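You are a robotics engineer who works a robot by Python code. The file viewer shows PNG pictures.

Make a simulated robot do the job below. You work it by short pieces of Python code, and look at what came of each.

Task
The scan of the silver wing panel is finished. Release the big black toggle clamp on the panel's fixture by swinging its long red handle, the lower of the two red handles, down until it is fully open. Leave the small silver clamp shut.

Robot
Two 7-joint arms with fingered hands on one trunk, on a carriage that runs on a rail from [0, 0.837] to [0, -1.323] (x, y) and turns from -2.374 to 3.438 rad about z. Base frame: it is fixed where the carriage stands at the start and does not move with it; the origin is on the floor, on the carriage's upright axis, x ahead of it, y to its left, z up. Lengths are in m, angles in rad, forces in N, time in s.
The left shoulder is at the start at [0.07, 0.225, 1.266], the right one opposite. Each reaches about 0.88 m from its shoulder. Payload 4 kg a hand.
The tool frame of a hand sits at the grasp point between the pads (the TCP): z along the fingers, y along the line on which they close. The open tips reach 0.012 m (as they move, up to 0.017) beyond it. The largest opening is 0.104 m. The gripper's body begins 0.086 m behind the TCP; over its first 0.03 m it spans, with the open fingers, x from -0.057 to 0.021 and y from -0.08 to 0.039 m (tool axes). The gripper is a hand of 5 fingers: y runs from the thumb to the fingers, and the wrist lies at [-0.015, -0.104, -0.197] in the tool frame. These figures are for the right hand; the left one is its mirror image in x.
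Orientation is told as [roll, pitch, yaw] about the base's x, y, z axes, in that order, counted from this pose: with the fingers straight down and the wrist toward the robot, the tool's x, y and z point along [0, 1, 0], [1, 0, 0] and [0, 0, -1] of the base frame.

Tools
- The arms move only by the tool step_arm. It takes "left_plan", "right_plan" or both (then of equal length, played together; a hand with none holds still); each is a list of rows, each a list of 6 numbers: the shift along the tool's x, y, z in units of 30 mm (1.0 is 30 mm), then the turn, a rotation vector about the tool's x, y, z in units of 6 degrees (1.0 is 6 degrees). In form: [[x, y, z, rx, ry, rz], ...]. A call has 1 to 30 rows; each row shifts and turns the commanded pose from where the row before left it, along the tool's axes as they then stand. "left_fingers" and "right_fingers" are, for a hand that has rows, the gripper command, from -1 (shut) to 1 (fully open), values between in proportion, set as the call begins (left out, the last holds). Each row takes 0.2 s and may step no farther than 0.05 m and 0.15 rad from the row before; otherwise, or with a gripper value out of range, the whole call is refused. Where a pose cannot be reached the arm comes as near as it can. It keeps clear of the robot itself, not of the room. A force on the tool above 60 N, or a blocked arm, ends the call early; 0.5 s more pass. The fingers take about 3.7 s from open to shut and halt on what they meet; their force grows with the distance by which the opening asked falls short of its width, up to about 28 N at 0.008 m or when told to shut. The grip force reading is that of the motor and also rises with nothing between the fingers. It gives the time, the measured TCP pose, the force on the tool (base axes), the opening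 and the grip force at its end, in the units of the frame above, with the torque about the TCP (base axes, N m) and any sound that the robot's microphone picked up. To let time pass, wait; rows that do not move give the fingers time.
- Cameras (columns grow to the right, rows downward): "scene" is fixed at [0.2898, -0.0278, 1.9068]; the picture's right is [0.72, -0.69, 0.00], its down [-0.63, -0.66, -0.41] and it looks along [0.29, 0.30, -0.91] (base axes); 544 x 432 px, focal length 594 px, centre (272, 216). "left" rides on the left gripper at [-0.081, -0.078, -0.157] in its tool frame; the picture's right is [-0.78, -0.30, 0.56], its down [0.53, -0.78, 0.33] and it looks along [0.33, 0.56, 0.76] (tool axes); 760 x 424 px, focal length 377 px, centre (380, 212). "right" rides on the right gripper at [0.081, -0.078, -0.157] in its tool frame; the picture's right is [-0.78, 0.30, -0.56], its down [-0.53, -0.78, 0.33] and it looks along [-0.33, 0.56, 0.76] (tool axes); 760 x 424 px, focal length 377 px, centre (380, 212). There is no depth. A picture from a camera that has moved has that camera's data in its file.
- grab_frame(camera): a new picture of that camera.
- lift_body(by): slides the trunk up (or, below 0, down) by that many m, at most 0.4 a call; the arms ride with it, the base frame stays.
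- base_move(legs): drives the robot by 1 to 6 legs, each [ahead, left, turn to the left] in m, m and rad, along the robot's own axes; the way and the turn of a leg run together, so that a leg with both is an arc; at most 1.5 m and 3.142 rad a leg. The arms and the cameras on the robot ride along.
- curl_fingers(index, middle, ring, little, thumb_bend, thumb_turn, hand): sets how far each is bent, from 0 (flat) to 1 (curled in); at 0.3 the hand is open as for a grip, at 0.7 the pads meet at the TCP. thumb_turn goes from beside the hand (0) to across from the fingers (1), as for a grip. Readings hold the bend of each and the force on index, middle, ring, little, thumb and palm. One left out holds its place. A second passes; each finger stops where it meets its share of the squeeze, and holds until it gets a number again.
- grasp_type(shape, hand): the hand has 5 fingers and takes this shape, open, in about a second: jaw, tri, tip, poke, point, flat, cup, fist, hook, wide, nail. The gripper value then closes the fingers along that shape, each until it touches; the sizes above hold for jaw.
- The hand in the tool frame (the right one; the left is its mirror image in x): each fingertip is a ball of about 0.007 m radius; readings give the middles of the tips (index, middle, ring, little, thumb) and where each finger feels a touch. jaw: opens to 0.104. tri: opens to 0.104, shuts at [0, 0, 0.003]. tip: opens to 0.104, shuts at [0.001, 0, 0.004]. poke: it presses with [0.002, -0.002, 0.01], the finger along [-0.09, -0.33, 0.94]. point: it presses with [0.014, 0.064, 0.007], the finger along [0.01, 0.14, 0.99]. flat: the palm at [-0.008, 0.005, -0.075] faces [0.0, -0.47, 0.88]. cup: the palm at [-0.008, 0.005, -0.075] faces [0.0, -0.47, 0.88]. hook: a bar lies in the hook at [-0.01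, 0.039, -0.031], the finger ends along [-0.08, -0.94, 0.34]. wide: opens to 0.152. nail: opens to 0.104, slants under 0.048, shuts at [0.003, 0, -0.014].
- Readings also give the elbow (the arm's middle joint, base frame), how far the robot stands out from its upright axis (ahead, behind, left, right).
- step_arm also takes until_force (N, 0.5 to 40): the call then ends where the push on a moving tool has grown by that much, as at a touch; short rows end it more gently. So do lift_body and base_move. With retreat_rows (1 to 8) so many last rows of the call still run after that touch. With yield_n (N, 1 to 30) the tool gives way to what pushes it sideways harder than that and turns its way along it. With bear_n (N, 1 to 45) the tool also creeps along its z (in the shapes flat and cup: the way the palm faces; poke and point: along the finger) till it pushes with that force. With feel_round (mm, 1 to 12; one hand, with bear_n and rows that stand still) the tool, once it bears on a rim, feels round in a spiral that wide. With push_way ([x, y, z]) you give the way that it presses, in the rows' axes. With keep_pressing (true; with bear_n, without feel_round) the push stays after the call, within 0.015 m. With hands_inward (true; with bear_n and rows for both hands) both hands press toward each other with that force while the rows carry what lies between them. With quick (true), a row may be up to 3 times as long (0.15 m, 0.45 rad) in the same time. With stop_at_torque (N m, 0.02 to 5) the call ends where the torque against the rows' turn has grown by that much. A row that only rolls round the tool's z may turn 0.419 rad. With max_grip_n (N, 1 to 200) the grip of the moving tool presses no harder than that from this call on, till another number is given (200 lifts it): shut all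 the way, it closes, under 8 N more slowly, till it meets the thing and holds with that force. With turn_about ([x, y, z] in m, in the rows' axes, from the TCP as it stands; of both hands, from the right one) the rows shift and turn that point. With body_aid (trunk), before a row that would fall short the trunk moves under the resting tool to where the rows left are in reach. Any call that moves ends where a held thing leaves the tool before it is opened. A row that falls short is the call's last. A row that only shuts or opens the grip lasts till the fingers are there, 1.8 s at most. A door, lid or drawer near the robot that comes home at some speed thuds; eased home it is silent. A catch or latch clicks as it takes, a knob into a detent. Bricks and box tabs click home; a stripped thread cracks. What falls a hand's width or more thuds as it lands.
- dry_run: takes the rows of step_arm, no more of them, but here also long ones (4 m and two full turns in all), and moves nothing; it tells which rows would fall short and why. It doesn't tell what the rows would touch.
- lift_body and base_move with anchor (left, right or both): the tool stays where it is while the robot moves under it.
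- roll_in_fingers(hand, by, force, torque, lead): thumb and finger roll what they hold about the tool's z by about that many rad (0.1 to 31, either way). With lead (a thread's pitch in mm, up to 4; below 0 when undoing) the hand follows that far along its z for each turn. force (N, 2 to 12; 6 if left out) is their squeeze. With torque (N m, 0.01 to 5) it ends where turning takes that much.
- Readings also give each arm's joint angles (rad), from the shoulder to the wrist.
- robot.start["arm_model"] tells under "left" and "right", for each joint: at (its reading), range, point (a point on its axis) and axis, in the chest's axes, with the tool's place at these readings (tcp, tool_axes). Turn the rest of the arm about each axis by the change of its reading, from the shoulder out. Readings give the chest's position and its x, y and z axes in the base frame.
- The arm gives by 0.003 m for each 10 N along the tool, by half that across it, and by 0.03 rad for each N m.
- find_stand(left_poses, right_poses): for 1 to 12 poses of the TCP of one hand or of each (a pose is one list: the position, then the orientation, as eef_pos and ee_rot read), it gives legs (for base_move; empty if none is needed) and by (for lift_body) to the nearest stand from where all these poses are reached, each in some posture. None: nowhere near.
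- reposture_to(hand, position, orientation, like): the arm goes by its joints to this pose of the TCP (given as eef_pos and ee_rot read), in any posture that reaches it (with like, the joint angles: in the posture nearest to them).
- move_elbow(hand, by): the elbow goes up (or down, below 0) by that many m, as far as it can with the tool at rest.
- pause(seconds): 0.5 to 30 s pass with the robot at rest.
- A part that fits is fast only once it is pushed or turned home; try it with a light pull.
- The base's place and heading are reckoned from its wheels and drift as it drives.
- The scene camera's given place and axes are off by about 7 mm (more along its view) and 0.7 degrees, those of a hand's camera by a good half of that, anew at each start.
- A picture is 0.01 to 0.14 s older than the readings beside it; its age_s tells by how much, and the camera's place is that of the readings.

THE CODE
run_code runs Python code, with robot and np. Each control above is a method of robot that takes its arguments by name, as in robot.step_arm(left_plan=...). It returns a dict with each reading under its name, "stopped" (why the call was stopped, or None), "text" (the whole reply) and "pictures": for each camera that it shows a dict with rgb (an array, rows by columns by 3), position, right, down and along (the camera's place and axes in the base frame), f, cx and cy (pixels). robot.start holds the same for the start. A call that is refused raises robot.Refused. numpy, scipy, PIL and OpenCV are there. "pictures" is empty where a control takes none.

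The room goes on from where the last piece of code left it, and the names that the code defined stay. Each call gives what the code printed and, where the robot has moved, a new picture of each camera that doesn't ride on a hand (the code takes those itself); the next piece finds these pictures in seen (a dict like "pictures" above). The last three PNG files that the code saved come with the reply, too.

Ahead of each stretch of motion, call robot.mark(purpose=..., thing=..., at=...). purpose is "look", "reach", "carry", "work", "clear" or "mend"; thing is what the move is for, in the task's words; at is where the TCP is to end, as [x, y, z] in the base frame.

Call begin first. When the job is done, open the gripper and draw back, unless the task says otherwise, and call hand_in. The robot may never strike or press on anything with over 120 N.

Request:
begin()

```text
The code runs in /workdir/runs/start0.
time: 0.0
left_eef_pos: [0.3588, 0.2744, 1.3472]
left_ee_rot: [0.0, -0.002, 0.003]
left_contact_force: [-0.1, 0.5, -0.3]
left_wrist_torque: [0.0, -0.03, -0.02]
left_opening: 0.1035
left_grasp_force: 0.0
left_shape: jaw
left_bend: [0.3, 0.3, 0.3, 0.3, 0.3, 0.97]
left_finger forces: [0.1, 0.0, 0.1, 0.0, 0.1, 0.1]
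left_fingertips: [[-0.0065, 0.0577, 0.0032], [0.011, 0.0584, 0.0035], [0.0275, 0.0607, -0.0003], [0.043, 0.0564, -0.0185], [0.0008, -0.0592, 0.0018]]
left_joint angles: [0.236, 2.115, 0.586, 2.182, 2.044, -1.379, 0.833]
left_elbow: [0.0437, 0.5114, 1.45]
right_eef_pos: [0.5622, -0.0741, 1.2983]
right_ee_rot: [-0.001, 0.001, 0.0]
right_contact_force: [0.9, -0.8, -0.6]
right_wrist_torque: [-0.01, -0.01, 0.01]
right_opening: 0.1034
right_grasp_force: 0.1
right_shape: jaw
right_bend: [0.3, 0.3, 0.3, 0.3, 0.3, 0.97]
right_finger forces: [0.1, 0.0, 0.1, 0.0, 0.1, 0.0]
right_fingertips: [[0.0063, 0.058, 0.0035], [-0.0103, 0.0589, 0.0041], [-0.0281, 0.0592, 0.0], [-0.0426, 0.0565, -0.0193], [0.0007, -0.059, 0.0025]]
right_joint angles: [1.709, 0.417, -1.035, 1.681, 1.121, -1.901, 1.061]
right_elbow: [0.3842, -0.3469, 1.3198]
trunk travel left (down, up): [-0.761, 0.179]
robot x, y, heading: [-0.0007, -0.0003, 0.001]
stands out: [0.638, 0.228, 1.057, 1.543]
chest position: [-0.0008, -0.0005, 1.2663]
chest axes: [[1.0, 0.0, 0.0], [0.0, 1.0, 0.0], [0.0, 0.0, 1.0]]
at 0 s; pictures: scene
```

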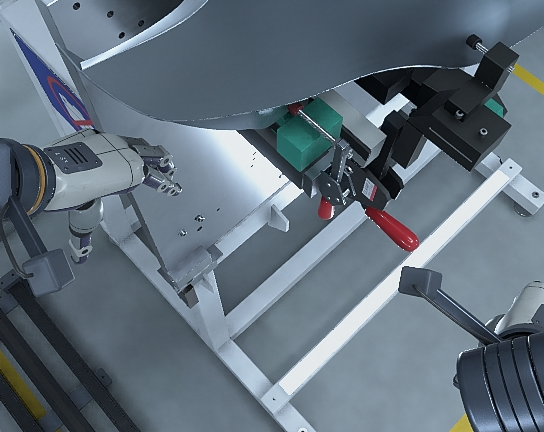

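```python
from PIL import Image
import cv2
print(robot.start.keys())
P={}
for c in ['scene','left','right']:
    r=robot.grab_frame(camera=c)
    p=r['pictures'][c]
    P[c]=p
    print(c,{k:v for k,v in p.items() if k!='rgb'})
im=Image.fromarray(P['scene']['rgb'])
im.crop((250,40,530,290)).resize((1120,1000),Image.LANCZOS).save('s_zoom.png')
Image.fromarray(P['left']['rgb']).save('l.png')
Image.fromarray(P['right']['rgb']).save('r.png')
print(robot.start['arm_model'])
```

```text
dict_keys(['stopped', 'text', 'time', 'left_eef_pos', 'left_ee_rot', 'left_contact_force', 'left_wrist_torque', 'left_opening', 'left_grasp_force', 'left_shape', 'left_bend', 'left_finger forces', 'left_fingertips', 'left_joint angles', 'left_elbow', 'right_eef_pos', 'right_ee_rot', 'right_contact_force', 'right_wrist_torque', 'right_opening', 'right_grasp_force', 'right_shape', 'right_bend', 'right_finger forces', 'right_fingertips', 'right_joint angles', 'right_elbow', 'trunk travel left (down, up)', 'robot x, y, heading', 'stands out', 'chest position', 'chest axes', 'pictures', 'arm_model'])
scene {'position': array([ 0.2898, -0.0278,  1.9068]), 'right': array([ 0.7217, -0.6922,  0.    ]), 'down': array([-0.6299, -0.6568, -0.4145]), 'along': array([ 0.2869,  0.2991, -0.9101]), 'f': 593.5, 'cx': 272.0, 'cy': 216.0, 'age_s': 0.045}
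left {'position': array([0.2798, 0.1927, 1.5046]), 'right': array([-0.2951, -0.7768, -0.5563]), 'down': array([-0.777 ,  0.5339, -0.3333]), 'along': array([ 0.556 ,  0.3339, -0.7612]), 'f': 376.9, 'cx': 380.0, 'cy': 212.0, 'age_s': 0.039}
right {'position': array([0.485 , 0.0075, 1.4539]), 'right': array([ 0.296 , -0.7769,  0.5558]), 'down': array([-0.7765, -0.5345, -0.3336]), 'along': array([ 0.5563, -0.3329, -0.7615]), 'f': 376.9, 'cx': 380.0, 'cy': 212.0, 'age_s': 0.03}
{'left': {'at': [0.23527, 2.11569, 0.58573, 2.18201, 2.04308, -1.37951, 0.83287], 'range': [[-1.15192, 2.96706], [-0.40143, 2.56563], [-2.56563, 2.56563], [0.03491, 2.51327], [-2.86234, 2.86234], [-2.00713, 2.00713], [-3.00197, 3.00197]], 'point': [[0.07, 0.155, 0.0], [0.07, 0.225, 0.0], [0.0576, 0.3122, 0.0514], [0.0429, 0.51, 0.1845], [0.1148, 0.4465, 0.2254], [0.2546, 0.2886, 0.279], [0.2877, 0.2886, 0.2351]], 'axis': [[0.0, -1.0, 0.0], [0.9724, 0.0, 0.2331], [0.1208, -0.8552, -0.5041], [0.7036, 0.432, -0.5642], [-0.6428, 0.7254, -0.2462], [-0.5899, -0.6737, -0.4451], [-0.6021, -0.0004, 0.7984]], 'slides': [False, False, False, False, False, False, False], 'tcp': [0.3592, 0.2736, 0.0818], 'tool_axes': [[-0.0013, 1.0, -0.0005], [1.0, 0.0013, 0.0003], [0.0003, -0.0005, -1.0]]}, 'right': {'at': [1.70868, 0.41626, -1.03568, 1.68005, 1.12068, -1.90014, 1.06168], 'range': [[-1.15192, 2.96706], [-0.40143, 2.56563], [-2.56563, 2.56563], [0.03491, 2.51327], [-2.86234, 2.86234], [-2.00713, 2.00713], [-3.00197, 3.00197]], 'point': [[0.07, -0.155, 0.0], [0.07, -0.225, 0.0], [0.1624, -0.2662, 0.0128], [0.3835, -0.3467, 0.0538], [0.4199, -0.2685, 0.1124], [0.4577, -0.0887, 0.229], [0.4908, -0.0887, 0.1851]], 'axis': [[0.0, -1.0, 0.0], [0.1375, 0.0, -0.9905], [0.9059, -0.4043, 0.1258], [-0.3225, -0.4664, 0.8237],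 [0.174, 0.8262, 0.5359], [0.6974, -0.4876, 0.5252], [0.6016, 0.0001, -0.7988]], 'slides': [False, False, False, False, False, False, False], 'tcp': [0.5621, -0.0737, 0.0318], 'tool_axes': [[0.0002, 1.0, 0.0002], [1.0, -0.0002, -0.0002], [-0.0002, 0.0002, -1.0]]}}
at 0 s; pictures: s_zoom.png, l.png, r.png
```

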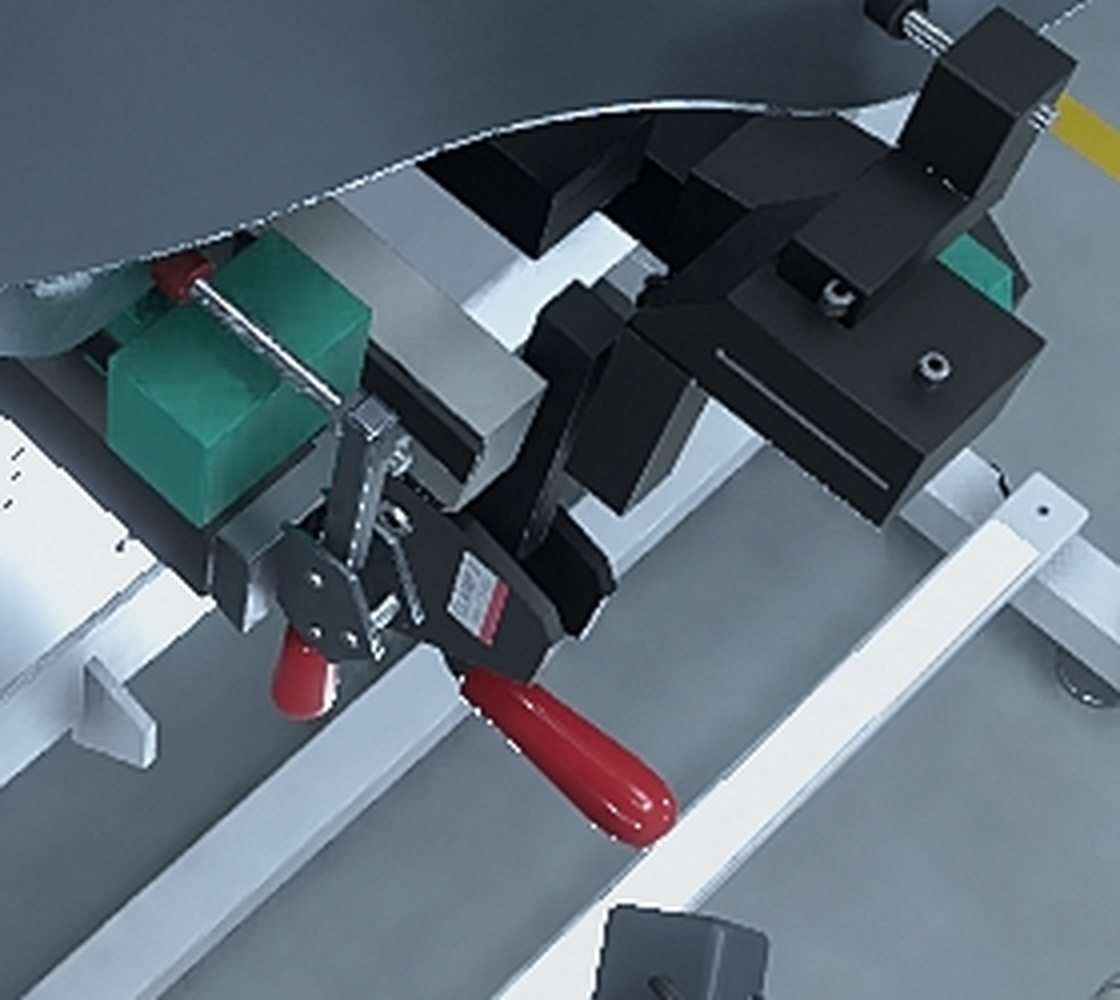

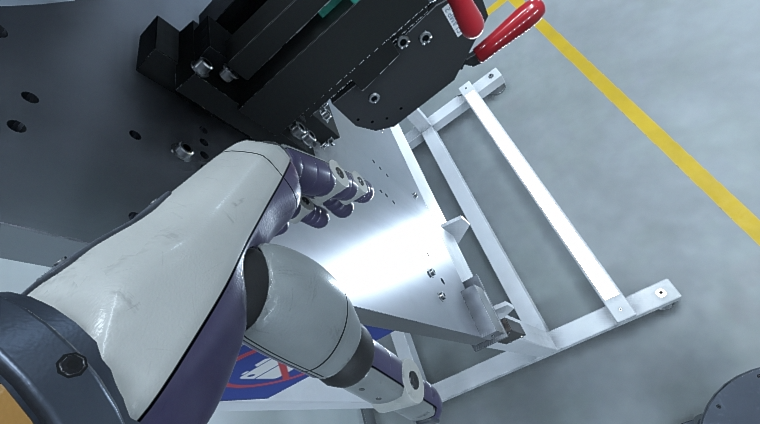

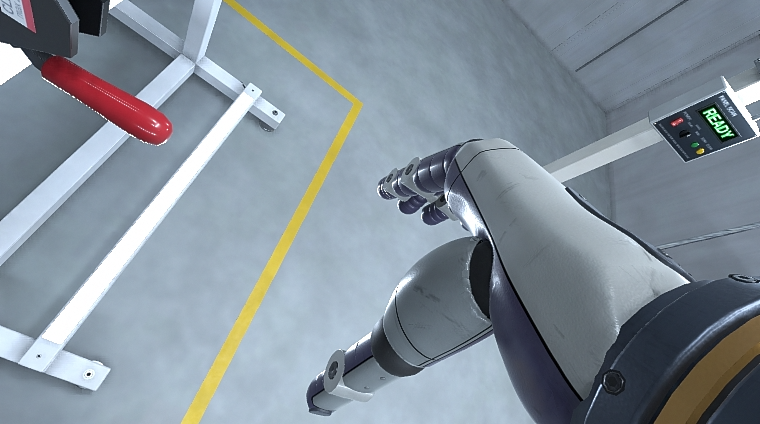

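```python
def zoom(p,box,s,name,gamma=1.0):
    a=p['rgb'].astype(float)/255
    a=(a**gamma*255).astype(np.uint8)
    im=Image.fromarray(a).crop(box)
    im.resize((im.width*s,im.height*s),Image.LANCZOS).save(name)
zoom(P['left'],(280,0,560,170),4,'l.png',0.55)
zoom(P['right'],(0,0,220,170),5,'r.png',0.55)
zoom(P['scene'],(290,100,440,270),6,'s_zoom.png',0.55)
```

```text
at 0 s; pictures: l.png, r.png, s_zoom.png
```

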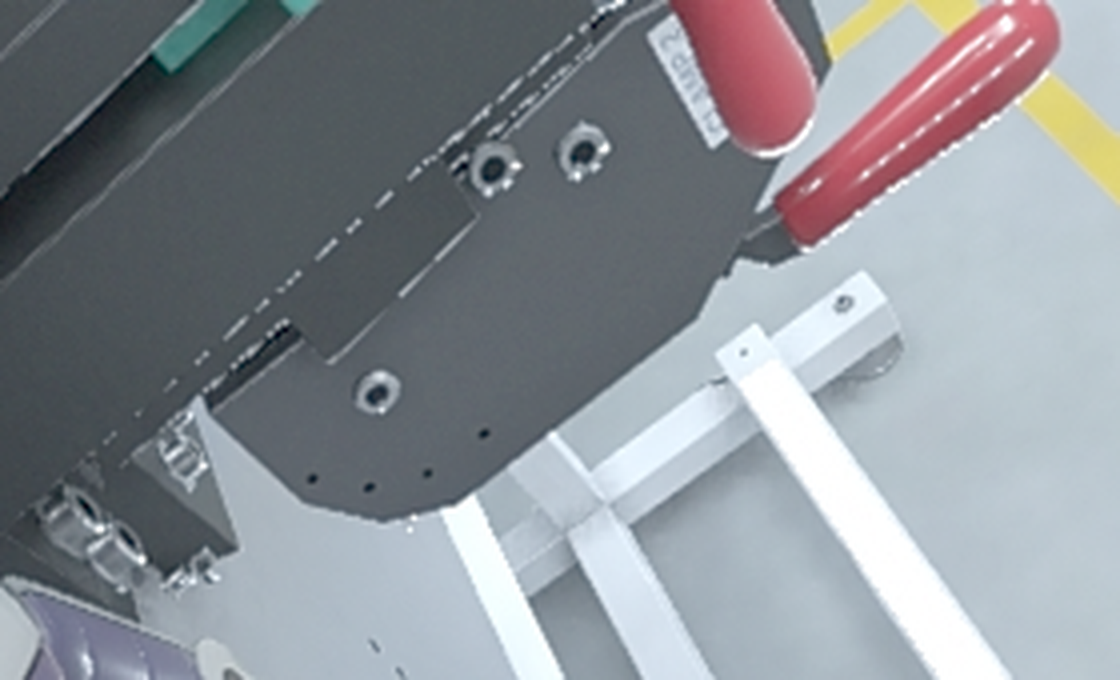

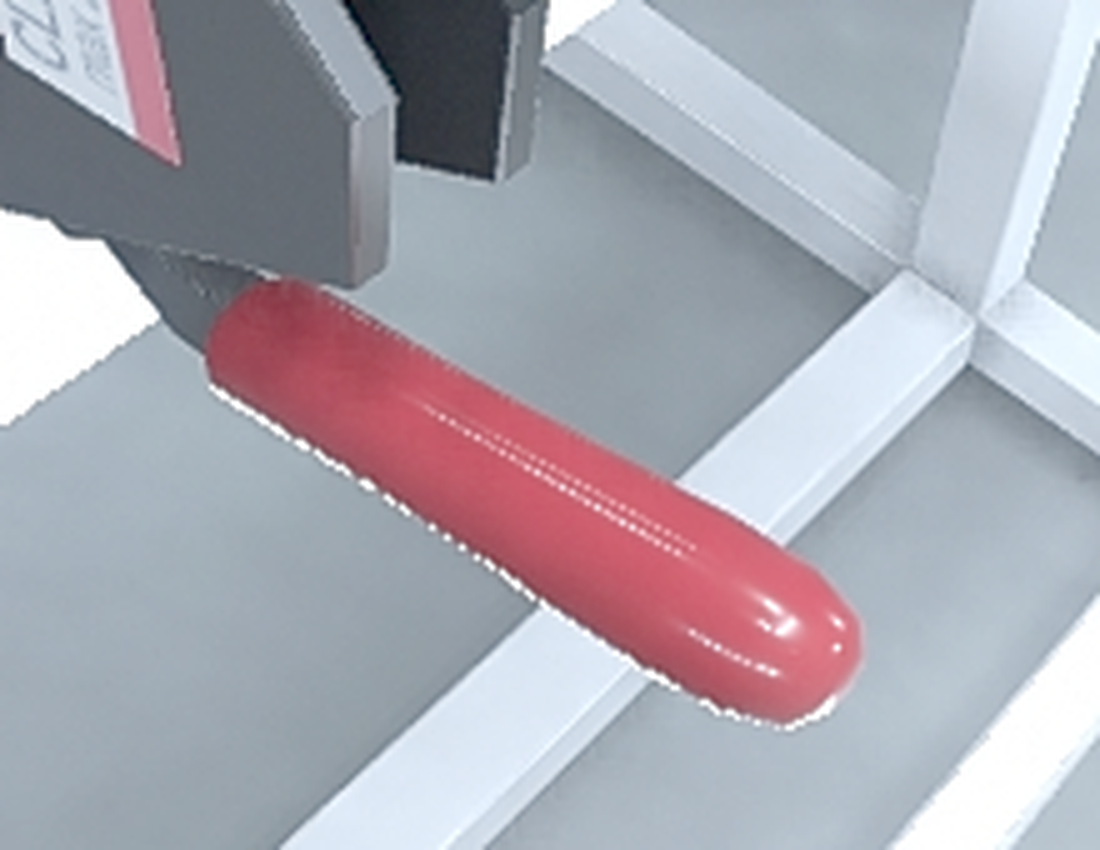

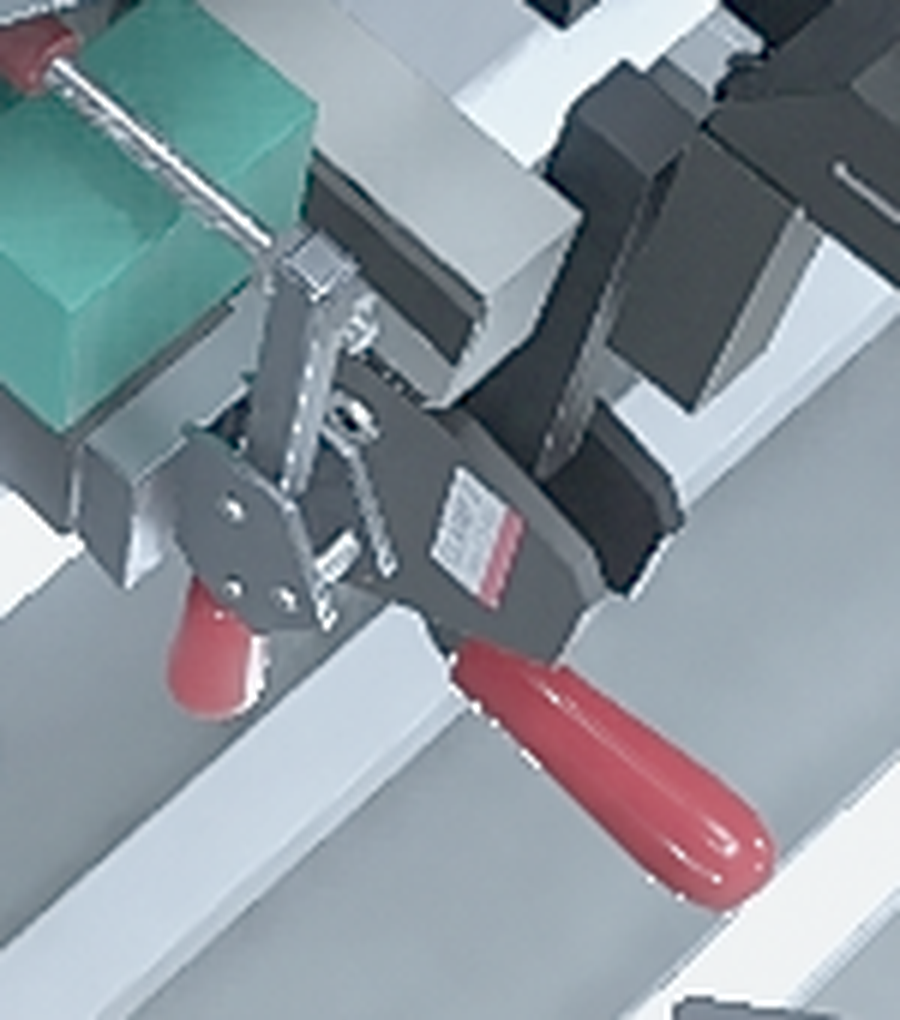

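```python
def ray(p,u,v):
    d=p['along']+p['right']*(u-p['cx'])/p['f']+p['down']*(v-p['cy'])/p['f']
    return np.array(p['position']),d/np.linalg.norm(d)
def proj(p,X):
    d=np.array(X)-p['position']
    z=d@p['along']
    return np.array([p['cx']+p['f']*(d@p['right'])/z,p['cy']+p['f']*(d@p['down'])/z])
def tri(obs):
    A=np.zeros((3,3));b=np.zeros(3)
    for p,u,v in obs:
        o,d=ray(p,u,v);M=np.eye(3)-np.outer(d,d);A+=M;b+=M@o
    X=np.linalg.solve(A,b)
    return X.round(4),[ (proj(p,X)-[u,v]).round(1) for p,u,v in obs]
S=lambda u,v:(P['scene'],290+u/6,100+v/6)
L=lambda u,v:(P['left'],280+u/4,v/4)
R=lambda u,v:(P['right'],u/5,v/5)
print('tip',tri([S(715,850),L(1015,42),R(780,642)]))
print('tip LR',tri([L(1015,42),R(780,642)]))
print('tip SR',tri([S(715,850),R(780,642)]))
print('base',tri([L(797,222),R(245,335)]))
print('base',tri([S(485,655),L(797,222),R(245,335)]))
print('small tip',tri([S(217,675),L(765,105)]))
print('label red lower corner',tri([S(495,608),R(180,165)]))
print('plate lower corner',tri([S(555,665),R(355,288)]))
print('plate upper corner',tri([S(585,605),R(355,120)]))
print('far plate lower corner',tri([S(622,597),R(498,180)]))
print('label corner',tri([S(430,555),L(712,148)]))
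print('floor hole',tri([(P['scene'],250+1043/4,40+511/4),L(744,352),(P['right'],253,91)]))
print('floor hole2',tri([(P['scene'],274,400),(P['left'],620,309),(P['right'],39,356)]))
```

```text
tip (array([0.641 , 0.0729, 1.158 ]), [array([-2.9, -8.8]), array([ 5.4, -1.8]), array([4.4, 9.1])])
tip LR (array([0.6443, 0.0785, 1.1588]), [array([-0.9, -0.2]), array([0.2, 1.4])])
tip SR (array([0.5678, 0.0445, 1.3016]), [array([-0.1,  0.1]), array([ 0.3, -0.1])])
base (array([0.6397, 0.1519, 1.1603]), [array([-0.9, -0.4]), array([0.2, 1.8])])
base (array([0.6359, 0.1441, 1.1615]), [array([-5.2, -8.9]), array([ 5.8, -3.7]), array([ 7.7, 11.3])])
small tip (array([0.544 , 0.1483, 1.2743]), [array([-2.1, -8.1]), array([12.5, -0.9])])
label red lower corner (array([0.592 , 0.1121, 1.2698]), [array([ 1.1, -0.6]), array([-3.3,  1.7])])
plate lower corner (array([0.5888, 0.0946, 1.2743]), [array([ 0.9, -0.4]), array([-2.6,  1.3])])
plate upper corner (array([0.5938, 0.0963, 1.2905]), [array([ 0.1, -0. ]), array([-0.4,  0.2])])
far plate lower corner (array([0.6099, 0.0962, 1.2714]), [array([ 0.2, -0. ]), array([-0.5,  0.2])])
label corner (array([0.6256, 0.1541, 1.2058]), [array([-2., -7.]), array([ 9.2, -0.8])])
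floor hole (array([1.5376, 0.1457, 0.1854]), [array([-4.4, -7.7]), array([ 3.1, -1.7]), array([1.6, 3.8])])
floor hole2 (array([0.4727, 0.1593, 0.0507]), [array([-1.2, -8.6]), array([3.7, 2.3]), array([5. , 3.8])])
at 0 s; pictures: none, as the robot has not moved
```

```python
zoom(P['left'],(340,40,720,380),3,'l.png',0.8)
zoom(P['right'],(0,0,460,424),3,'r.png',0.8)
zoom(P['scene'],(0,0,544,432),3,'s_zoom.png',0.7)
```

```text
at 0 s; pictures: l.png, r.png, s_zoom.png
```

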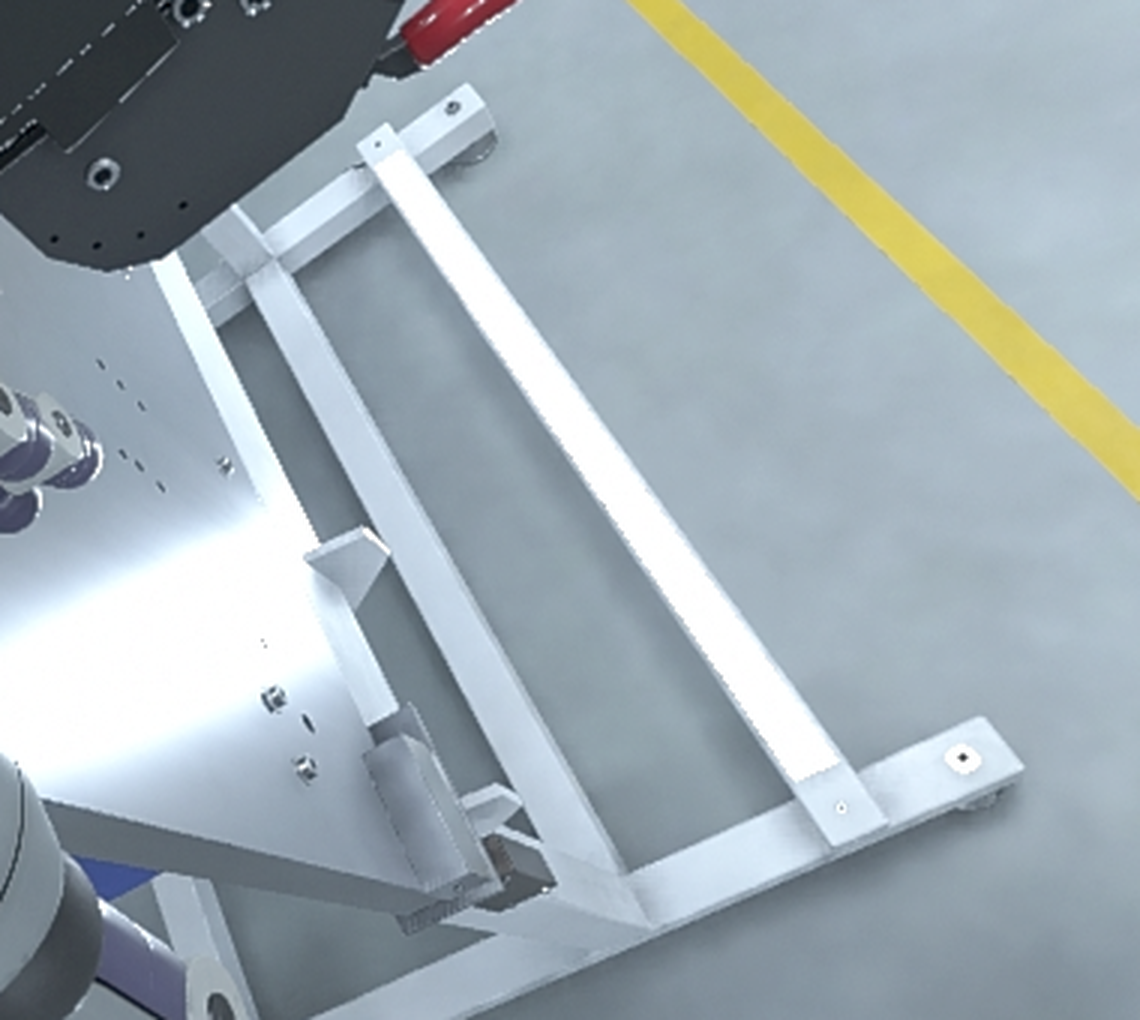

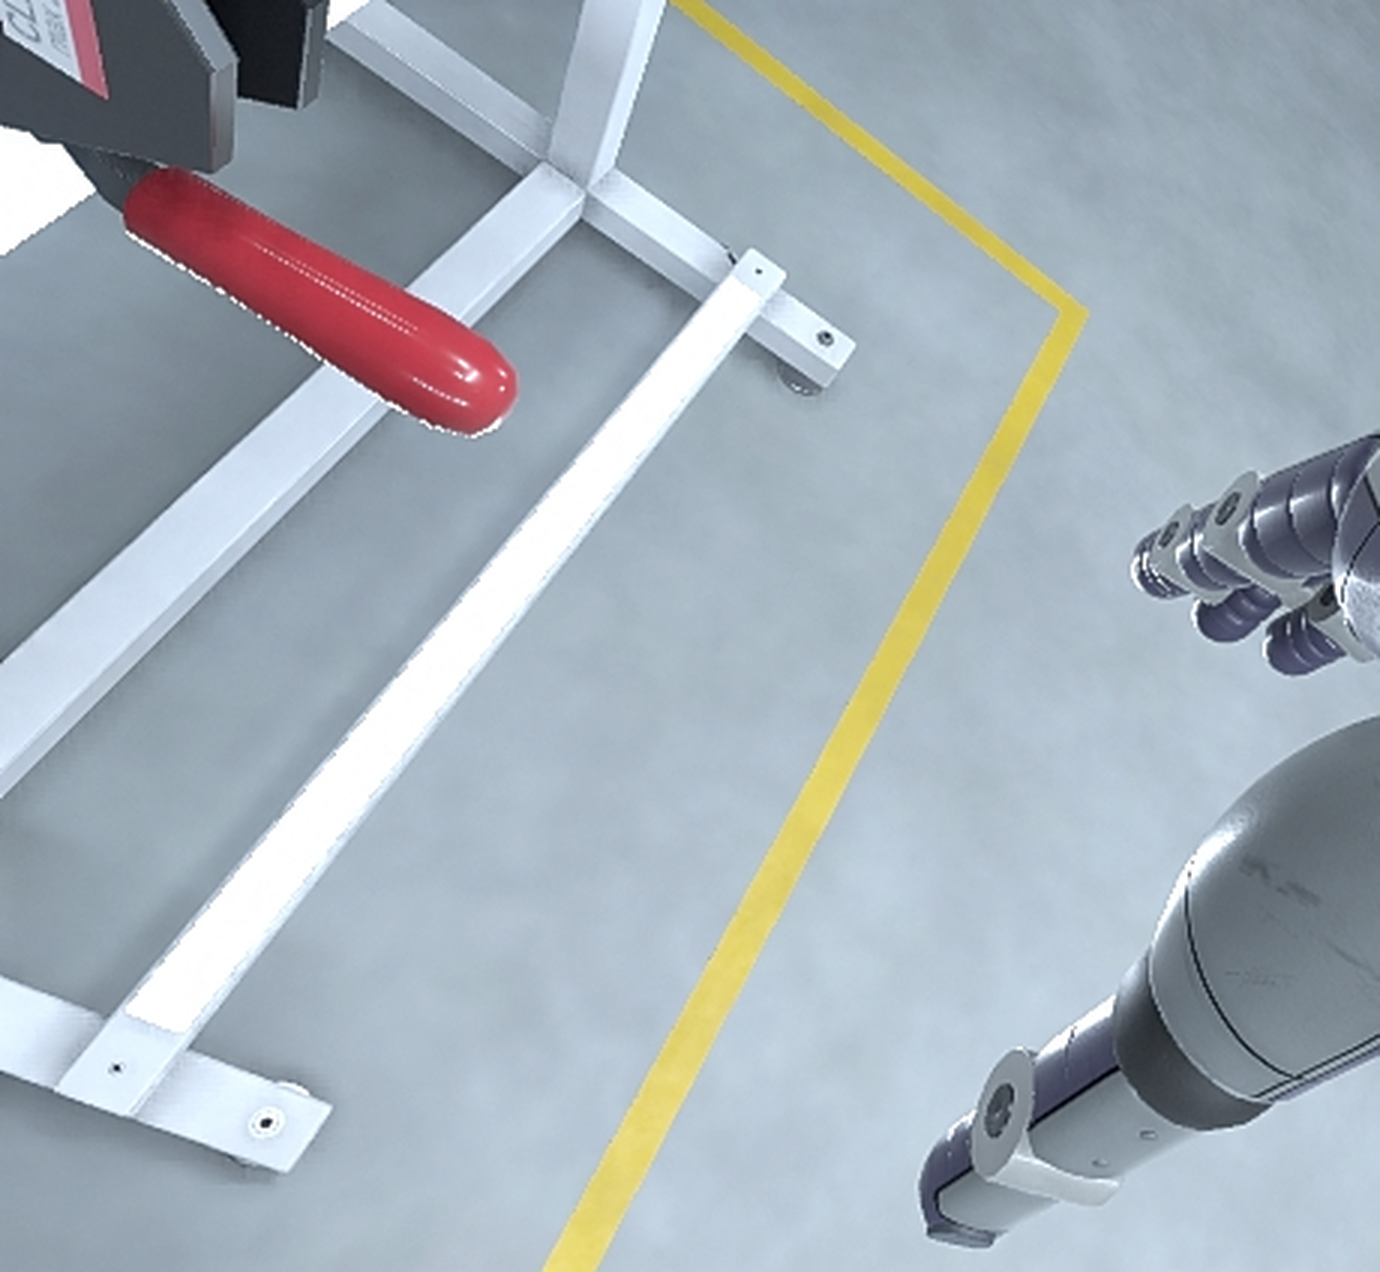

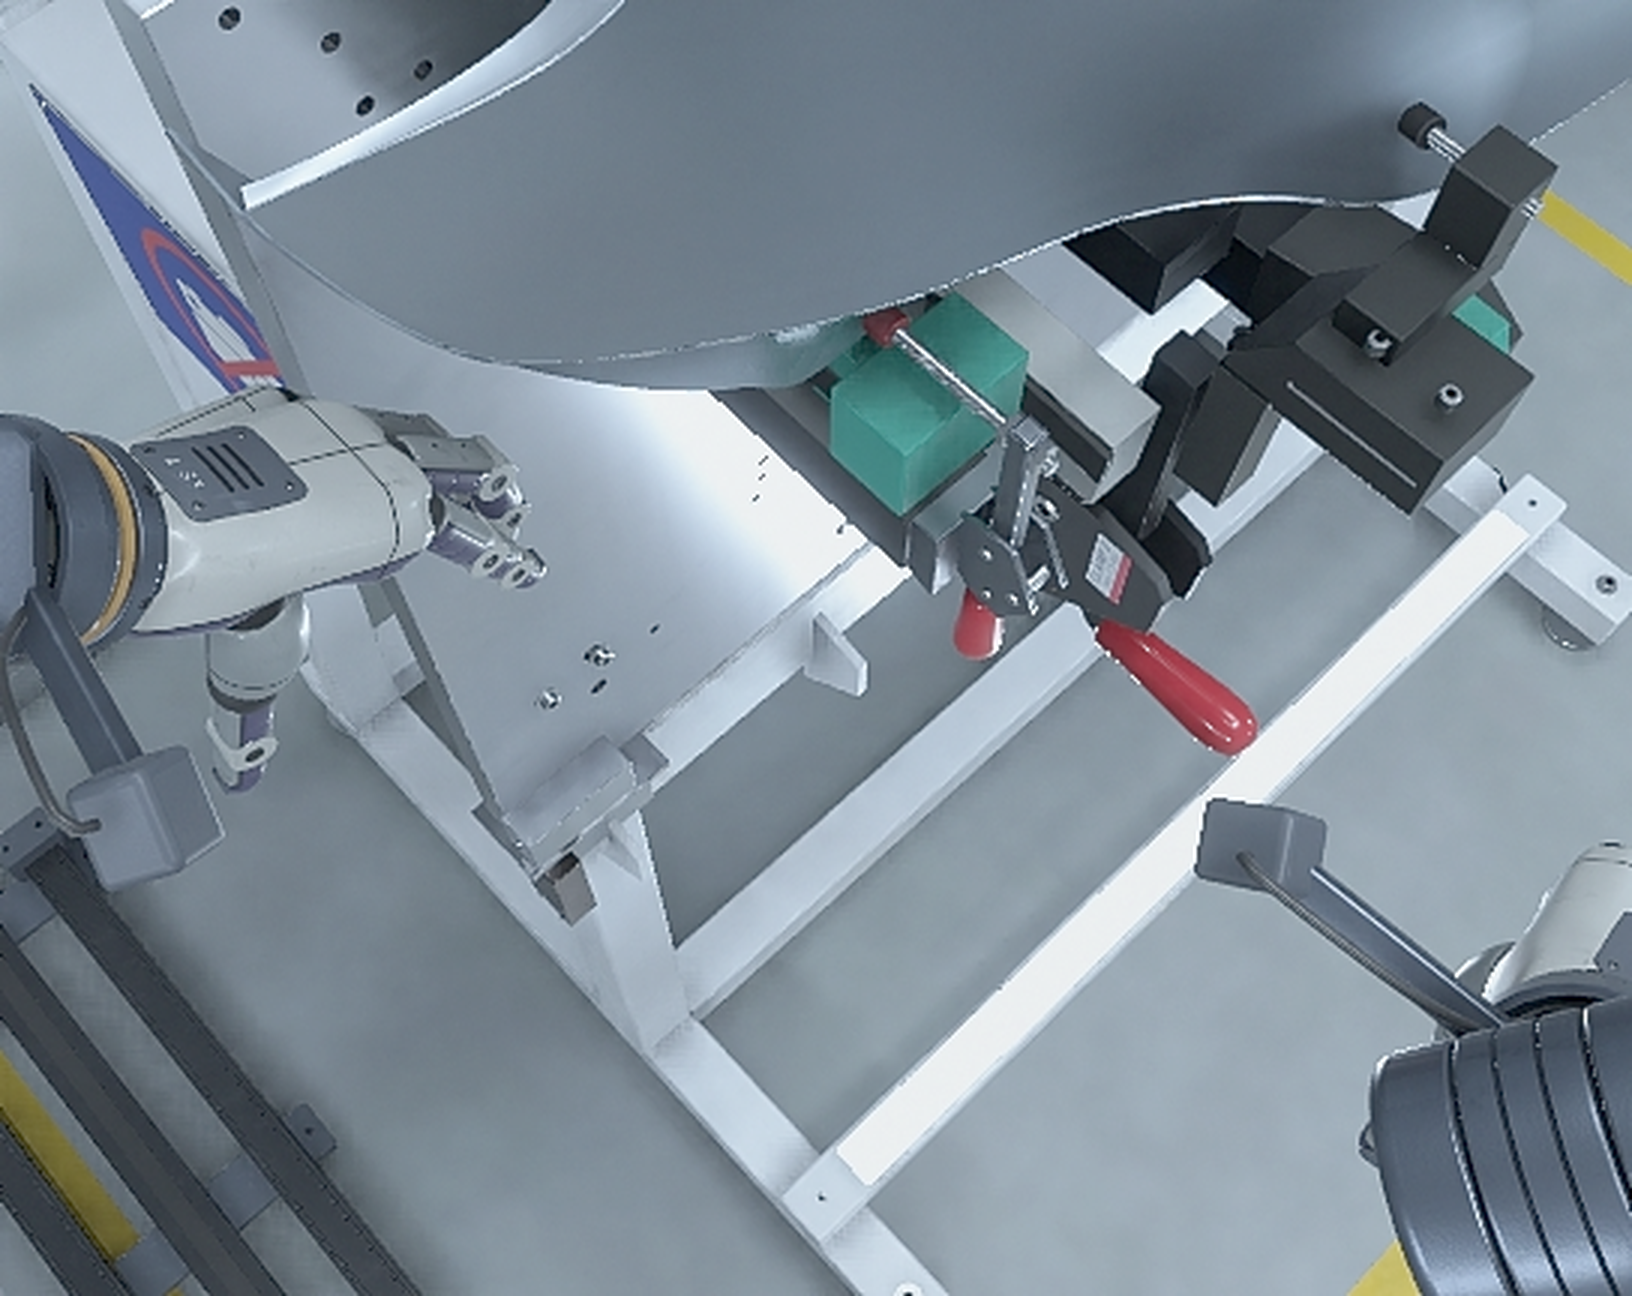

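```python
from scipy.optimize import least_squares
from scipy.spatial.transform import Rotation as Rot
s3=lambda u,v:('scene',u/3,v/3)
l3=lambda u,v:('left',340+u/3,40+v/3)
r3=lambda u,v:('right',u/3,v/3)
s6=lambda u,v:('scene',290+u/6,100+v/6)
l4=lambda u,v:('left',280+u/4,v/4)
r5=lambda u,v:('right',u/5,v/5)
OBS={
'hole_far':[s3(1532,503),l3(378,145),r3(759,271)],
'bolt_far':[s3(1607,582),l3(452,106),r3(825,338)],
'hole_near':[s3(822,1197),l3(841,807),r3(117,1068)],
'bolt_near':[s3(908,1295),l3(963,758),r3(266,1123)],
'b1':[s3(599,655),l3(274,698)],
'b2':[s3(548,699),l3(305,768)],
'h1':[s3(599,687),l3(308,723)],
'h2':[s3(756,497),l3(161,487)],
'h3':[s3(761,477),l3(140,466)],
'tip':[s6(715,850),l4(1015,42),r5(780,642)],
'base':[l4(797,222),r5(245,335)],
'lab':[s6(495,608),r5(180,165)],
'plo':[s6(555,665),r5(355,288)],
'pup':[s6(585,605),r5(355,120)],
'fplo':[s6(622,597),r5(498,180)],
'lab2':[s6(430,555),l4(712,148)],
'lab3':[s6(459,467),l4(647,36)],
'small':[s6(217,672),l4(765,105)],
'gus':[s3(815,615),l3(304,555)],
}
R0=np.array([[0,1,0],[1,0,0],[0,0,-1.]]).T
def toolR(rpy): return Rot.from_euler('xyz',rpy).as_matrix()@R0
st=robot.start
def tipw(st,h,i): return np.array(st[h+'_eef_pos'])+toolR(st[h+'_ee_rot'])@np.array(st[h+'_fingertips'][i])
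for h in ['left','right']:
    for i in [0,1,2,4]:
        print(h,i,proj(P[h],tipw(st,h,i)).round(1)*3,proj(P['scene'],tipw(st,h,i)).round(1)*3)
def adj(p,x):
    q=dict(p);Rm=Rot.from_rotvec(x[3:]).as_matrix()
    q['position']=p['position']+x[:3]
    for k in ['right','down','along']: q[k]=Rm@p[k]
    return q
names=list(OBS);cams=['scene','left','right']
X0=np.array([tri([(P[c],u,v) for c,u,v in OBS[n]])[0] for n in names])
def res(x):
    Q={c:adj(P[c],x[6*i:6*i+6]) for i,c in enumerate(cams)}
    X=x[18:].reshape(-1,3);r=[]
    for n,Xi in zip(names,X):
        for c,u,v in OBS[n]: r+=list((proj(Q[c],Xi)-[u,v])/(1.0 if n in('tip','base','small') else 0.5))
    for i,c in enumerate(cams):
        k=1 if c=='scene' else .55
        r+=list(x[6*i:6*i+3]/(0.005*k))+list(x[6*i+3:6*i+6]/(0.008*k))
    D=dict(zip(names,X))
    r+=[(D['hole_far'][2]-D['hole_near'][2])/0.002,(D['bolt_far'][2]-D['bolt_near'][2])/0.002]
    return np.array(r)
sol=least_squares(res,np.r_[np.zeros(18),X0.ravel()],loss='soft_l1')
print(sol.cost,sol.x[:18].reshape(3,6).round(4))
Q={c:adj(P[c],sol.x[6*i:6*i+6]) for i,c in enumerate(cams)}
for n in names: print(n,tri([(Q[c],u,v) for c,u,v in OBS[n]]))
```

```text
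left 0 [1091.4  572.7] [499.2 533.7]
left 1 [1025.7  618.6] [469.8 501.9]
left 2 [951.9 646.8] [443.7 464.4]
left 4 [1273.2 1214.1] [219.3 729.6]
right 0 [1191.3  576.6] [1556.7  848.1]
right 1 [1253.7  619.8] [1595.4  879. ]
right 2 [1331.4  658.8] [1642.2  909.9]
right 4 [ 999.3 1224. ] [1363.5 1086.9]
8.251345248871242 [[-0.0008  0.0065  0.0025  0.0116 -0.0112  0.0055]
 [ 0.0006 -0.0011 -0.0005  0.0015  0.001   0.0022]
 [-0.0003 -0.0002 -0.0002 -0.0021  0.0016 -0.0041]]
hole_far (array([1.6209, 0.1628, 0.0973]), [array([-0. , -0.3]), array([ 0.1, -0.1]), array([-0. ,  0.2])])
bolt_far (array([1.6148, 0.0404, 0.072 ]), [array([-0.2,  0.2]), array([0.1, 0.2]), array([ 0.2, -0.3])])
hole_near (array([0.4752, 0.1659, 0.0968]), [array([ 0. , -0.1]), array([0.1, 0. ]), array([ 0.1, -0. ])])
bolt_near (array([0.4752, 0.0435, 0.066 ]), [array([0.1, 0.2]), array([-0.2, -0.1]), array([-0.1,  0. ])])
b1 (array([0.4879, 0.3603, 1.0292]), [array([0. , 0.1]), array([-0., -0.])])
b2 (array([0.451 , 0.3597, 1.0289]), [array([-0. , -0.1]), array([ 0.1, -0. ])])
h1 (array([0.4837, 0.3621, 0.9913]), [array([-0.1, -0.2]), array([ 0.3, -0. ])])
h2 (array([0.6079, 0.3628, 1.0552]), [array([0. , 0.1]), array([-0.1,  0. ])])
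h3 (array([0.6105, 0.3607, 1.0763]), [array([0. , 0.1]), array([-0., -0.])])
tip (array([0.6449, 0.0786, 1.1571]), [array([0.6, 0.6]), array([-0.6,  0.1]), array([-1. , -0.1])])
base (array([0.641 , 0.1517, 1.1578]), [array([-0.5, -0.2]), array([0.2, 1. ])])
lab (array([0.6281, 0.1437, 1.2108]), [array([-0.2,  0.1]), array([ 0.4, -0.2])])
plo (array([0.6306, 0.1267, 1.2042]), [array([-0.1,  0.1]), array([ 0.3, -0.1])])
pup (array([0.6318, 0.1258, 1.233 ]), [array([-0.1,  0.1]), array([ 0.3, -0. ])])
fplo (array([0.6551, 0.1275, 1.2036]), [array([ 0.6, -0.1]), array([-1.2,  0.4])])
lab2 (array([0.6277, 0.1625, 1.2106]), [array([0. , 0.1]), array([-0.,  0.])])
lab3 (array([0.6283, 0.1622, 1.2507]), [array([-0. , -0.1]), array([0.2, 0. ])])
small (array([0.5452, 0.1561, 1.2797]), [array([-0.1, -0.5]), array([ 0.9, -0. ])])
gus (array([0.6635, 0.3741, 0.8149]), [array([0.1, 0.2]), array([-0.1, -0. ])])
at 0 s; pictures: none, as the robot has not moved
```

```python
def rect(p,x0,yr=(0.40,0.02),zr=(1.36,1.04),s=3000,gamma=0.5,name=None):
    W=int((yr[0]-yr[1])*s);H=int((zr[0]-zr[1])*s)
    yy,zz=np.meshgrid(yr[0]-np.arange(W)/s,zr[0]-np.arange(H)/s)
    X=np.stack([np.full_like(yy,x0),yy,zz],-1)-p['position']
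    z=X@p['along']
    u=p['cx']+p['f']*(X@p['right'])/z-0.5;v=p['cy']+p['f']*(X@p['down'])/z-0.5
    u[z<0]=-10
    im=cv2.remap(p['rgb'],u.astype('f4'),v.astype('f4'),cv2.INTER_CUBIC)
    im=((im/255.)**gamma*255).astype(np.uint8).copy()
    ov=im.copy()
    for y in np.arange(np.ceil(yr[1]*50)/50,yr[0],0.02):
        c=int((yr[0]-y)*s);cv2.line(ov,(c,0),(c,H),(255,255,0),1);cv2.putText(im,'%.2f'%y,(c+2,12),0,0.45,(0,255,0),1);cv2.putText(ov,'%.2f'%y,(c+2,12),0,0.45,(0,255,0),1)
    for zv in np.arange(np.ceil(zr[1]*50)/50,zr[0],0.02):
        c=int((zr[0]-zv)*s);cv2.line(ov,(0,c),(W,c),(255,255,0),1);cv2.putText(im,'%.2f'%zv,(2,c-2),0,0.45,(0,255,0),1);cv2.putText(ov,'%.2f'%zv,(2,c-2),0,0.45,(0,255,0),1)
    im=cv2.addWeighted(im,0.75,ov,0.25,0)
    if name: Image.fromarray(im).save(name)
    return im
rect(Q['left'],0.628,name='l.png');rect(Q['right'],0.641,name='r.png');rect(Q['left'],0.641,name='s_zoom.png');
```

```text
at 0 s; pictures: l.png, r.png, s_zoom.png
```

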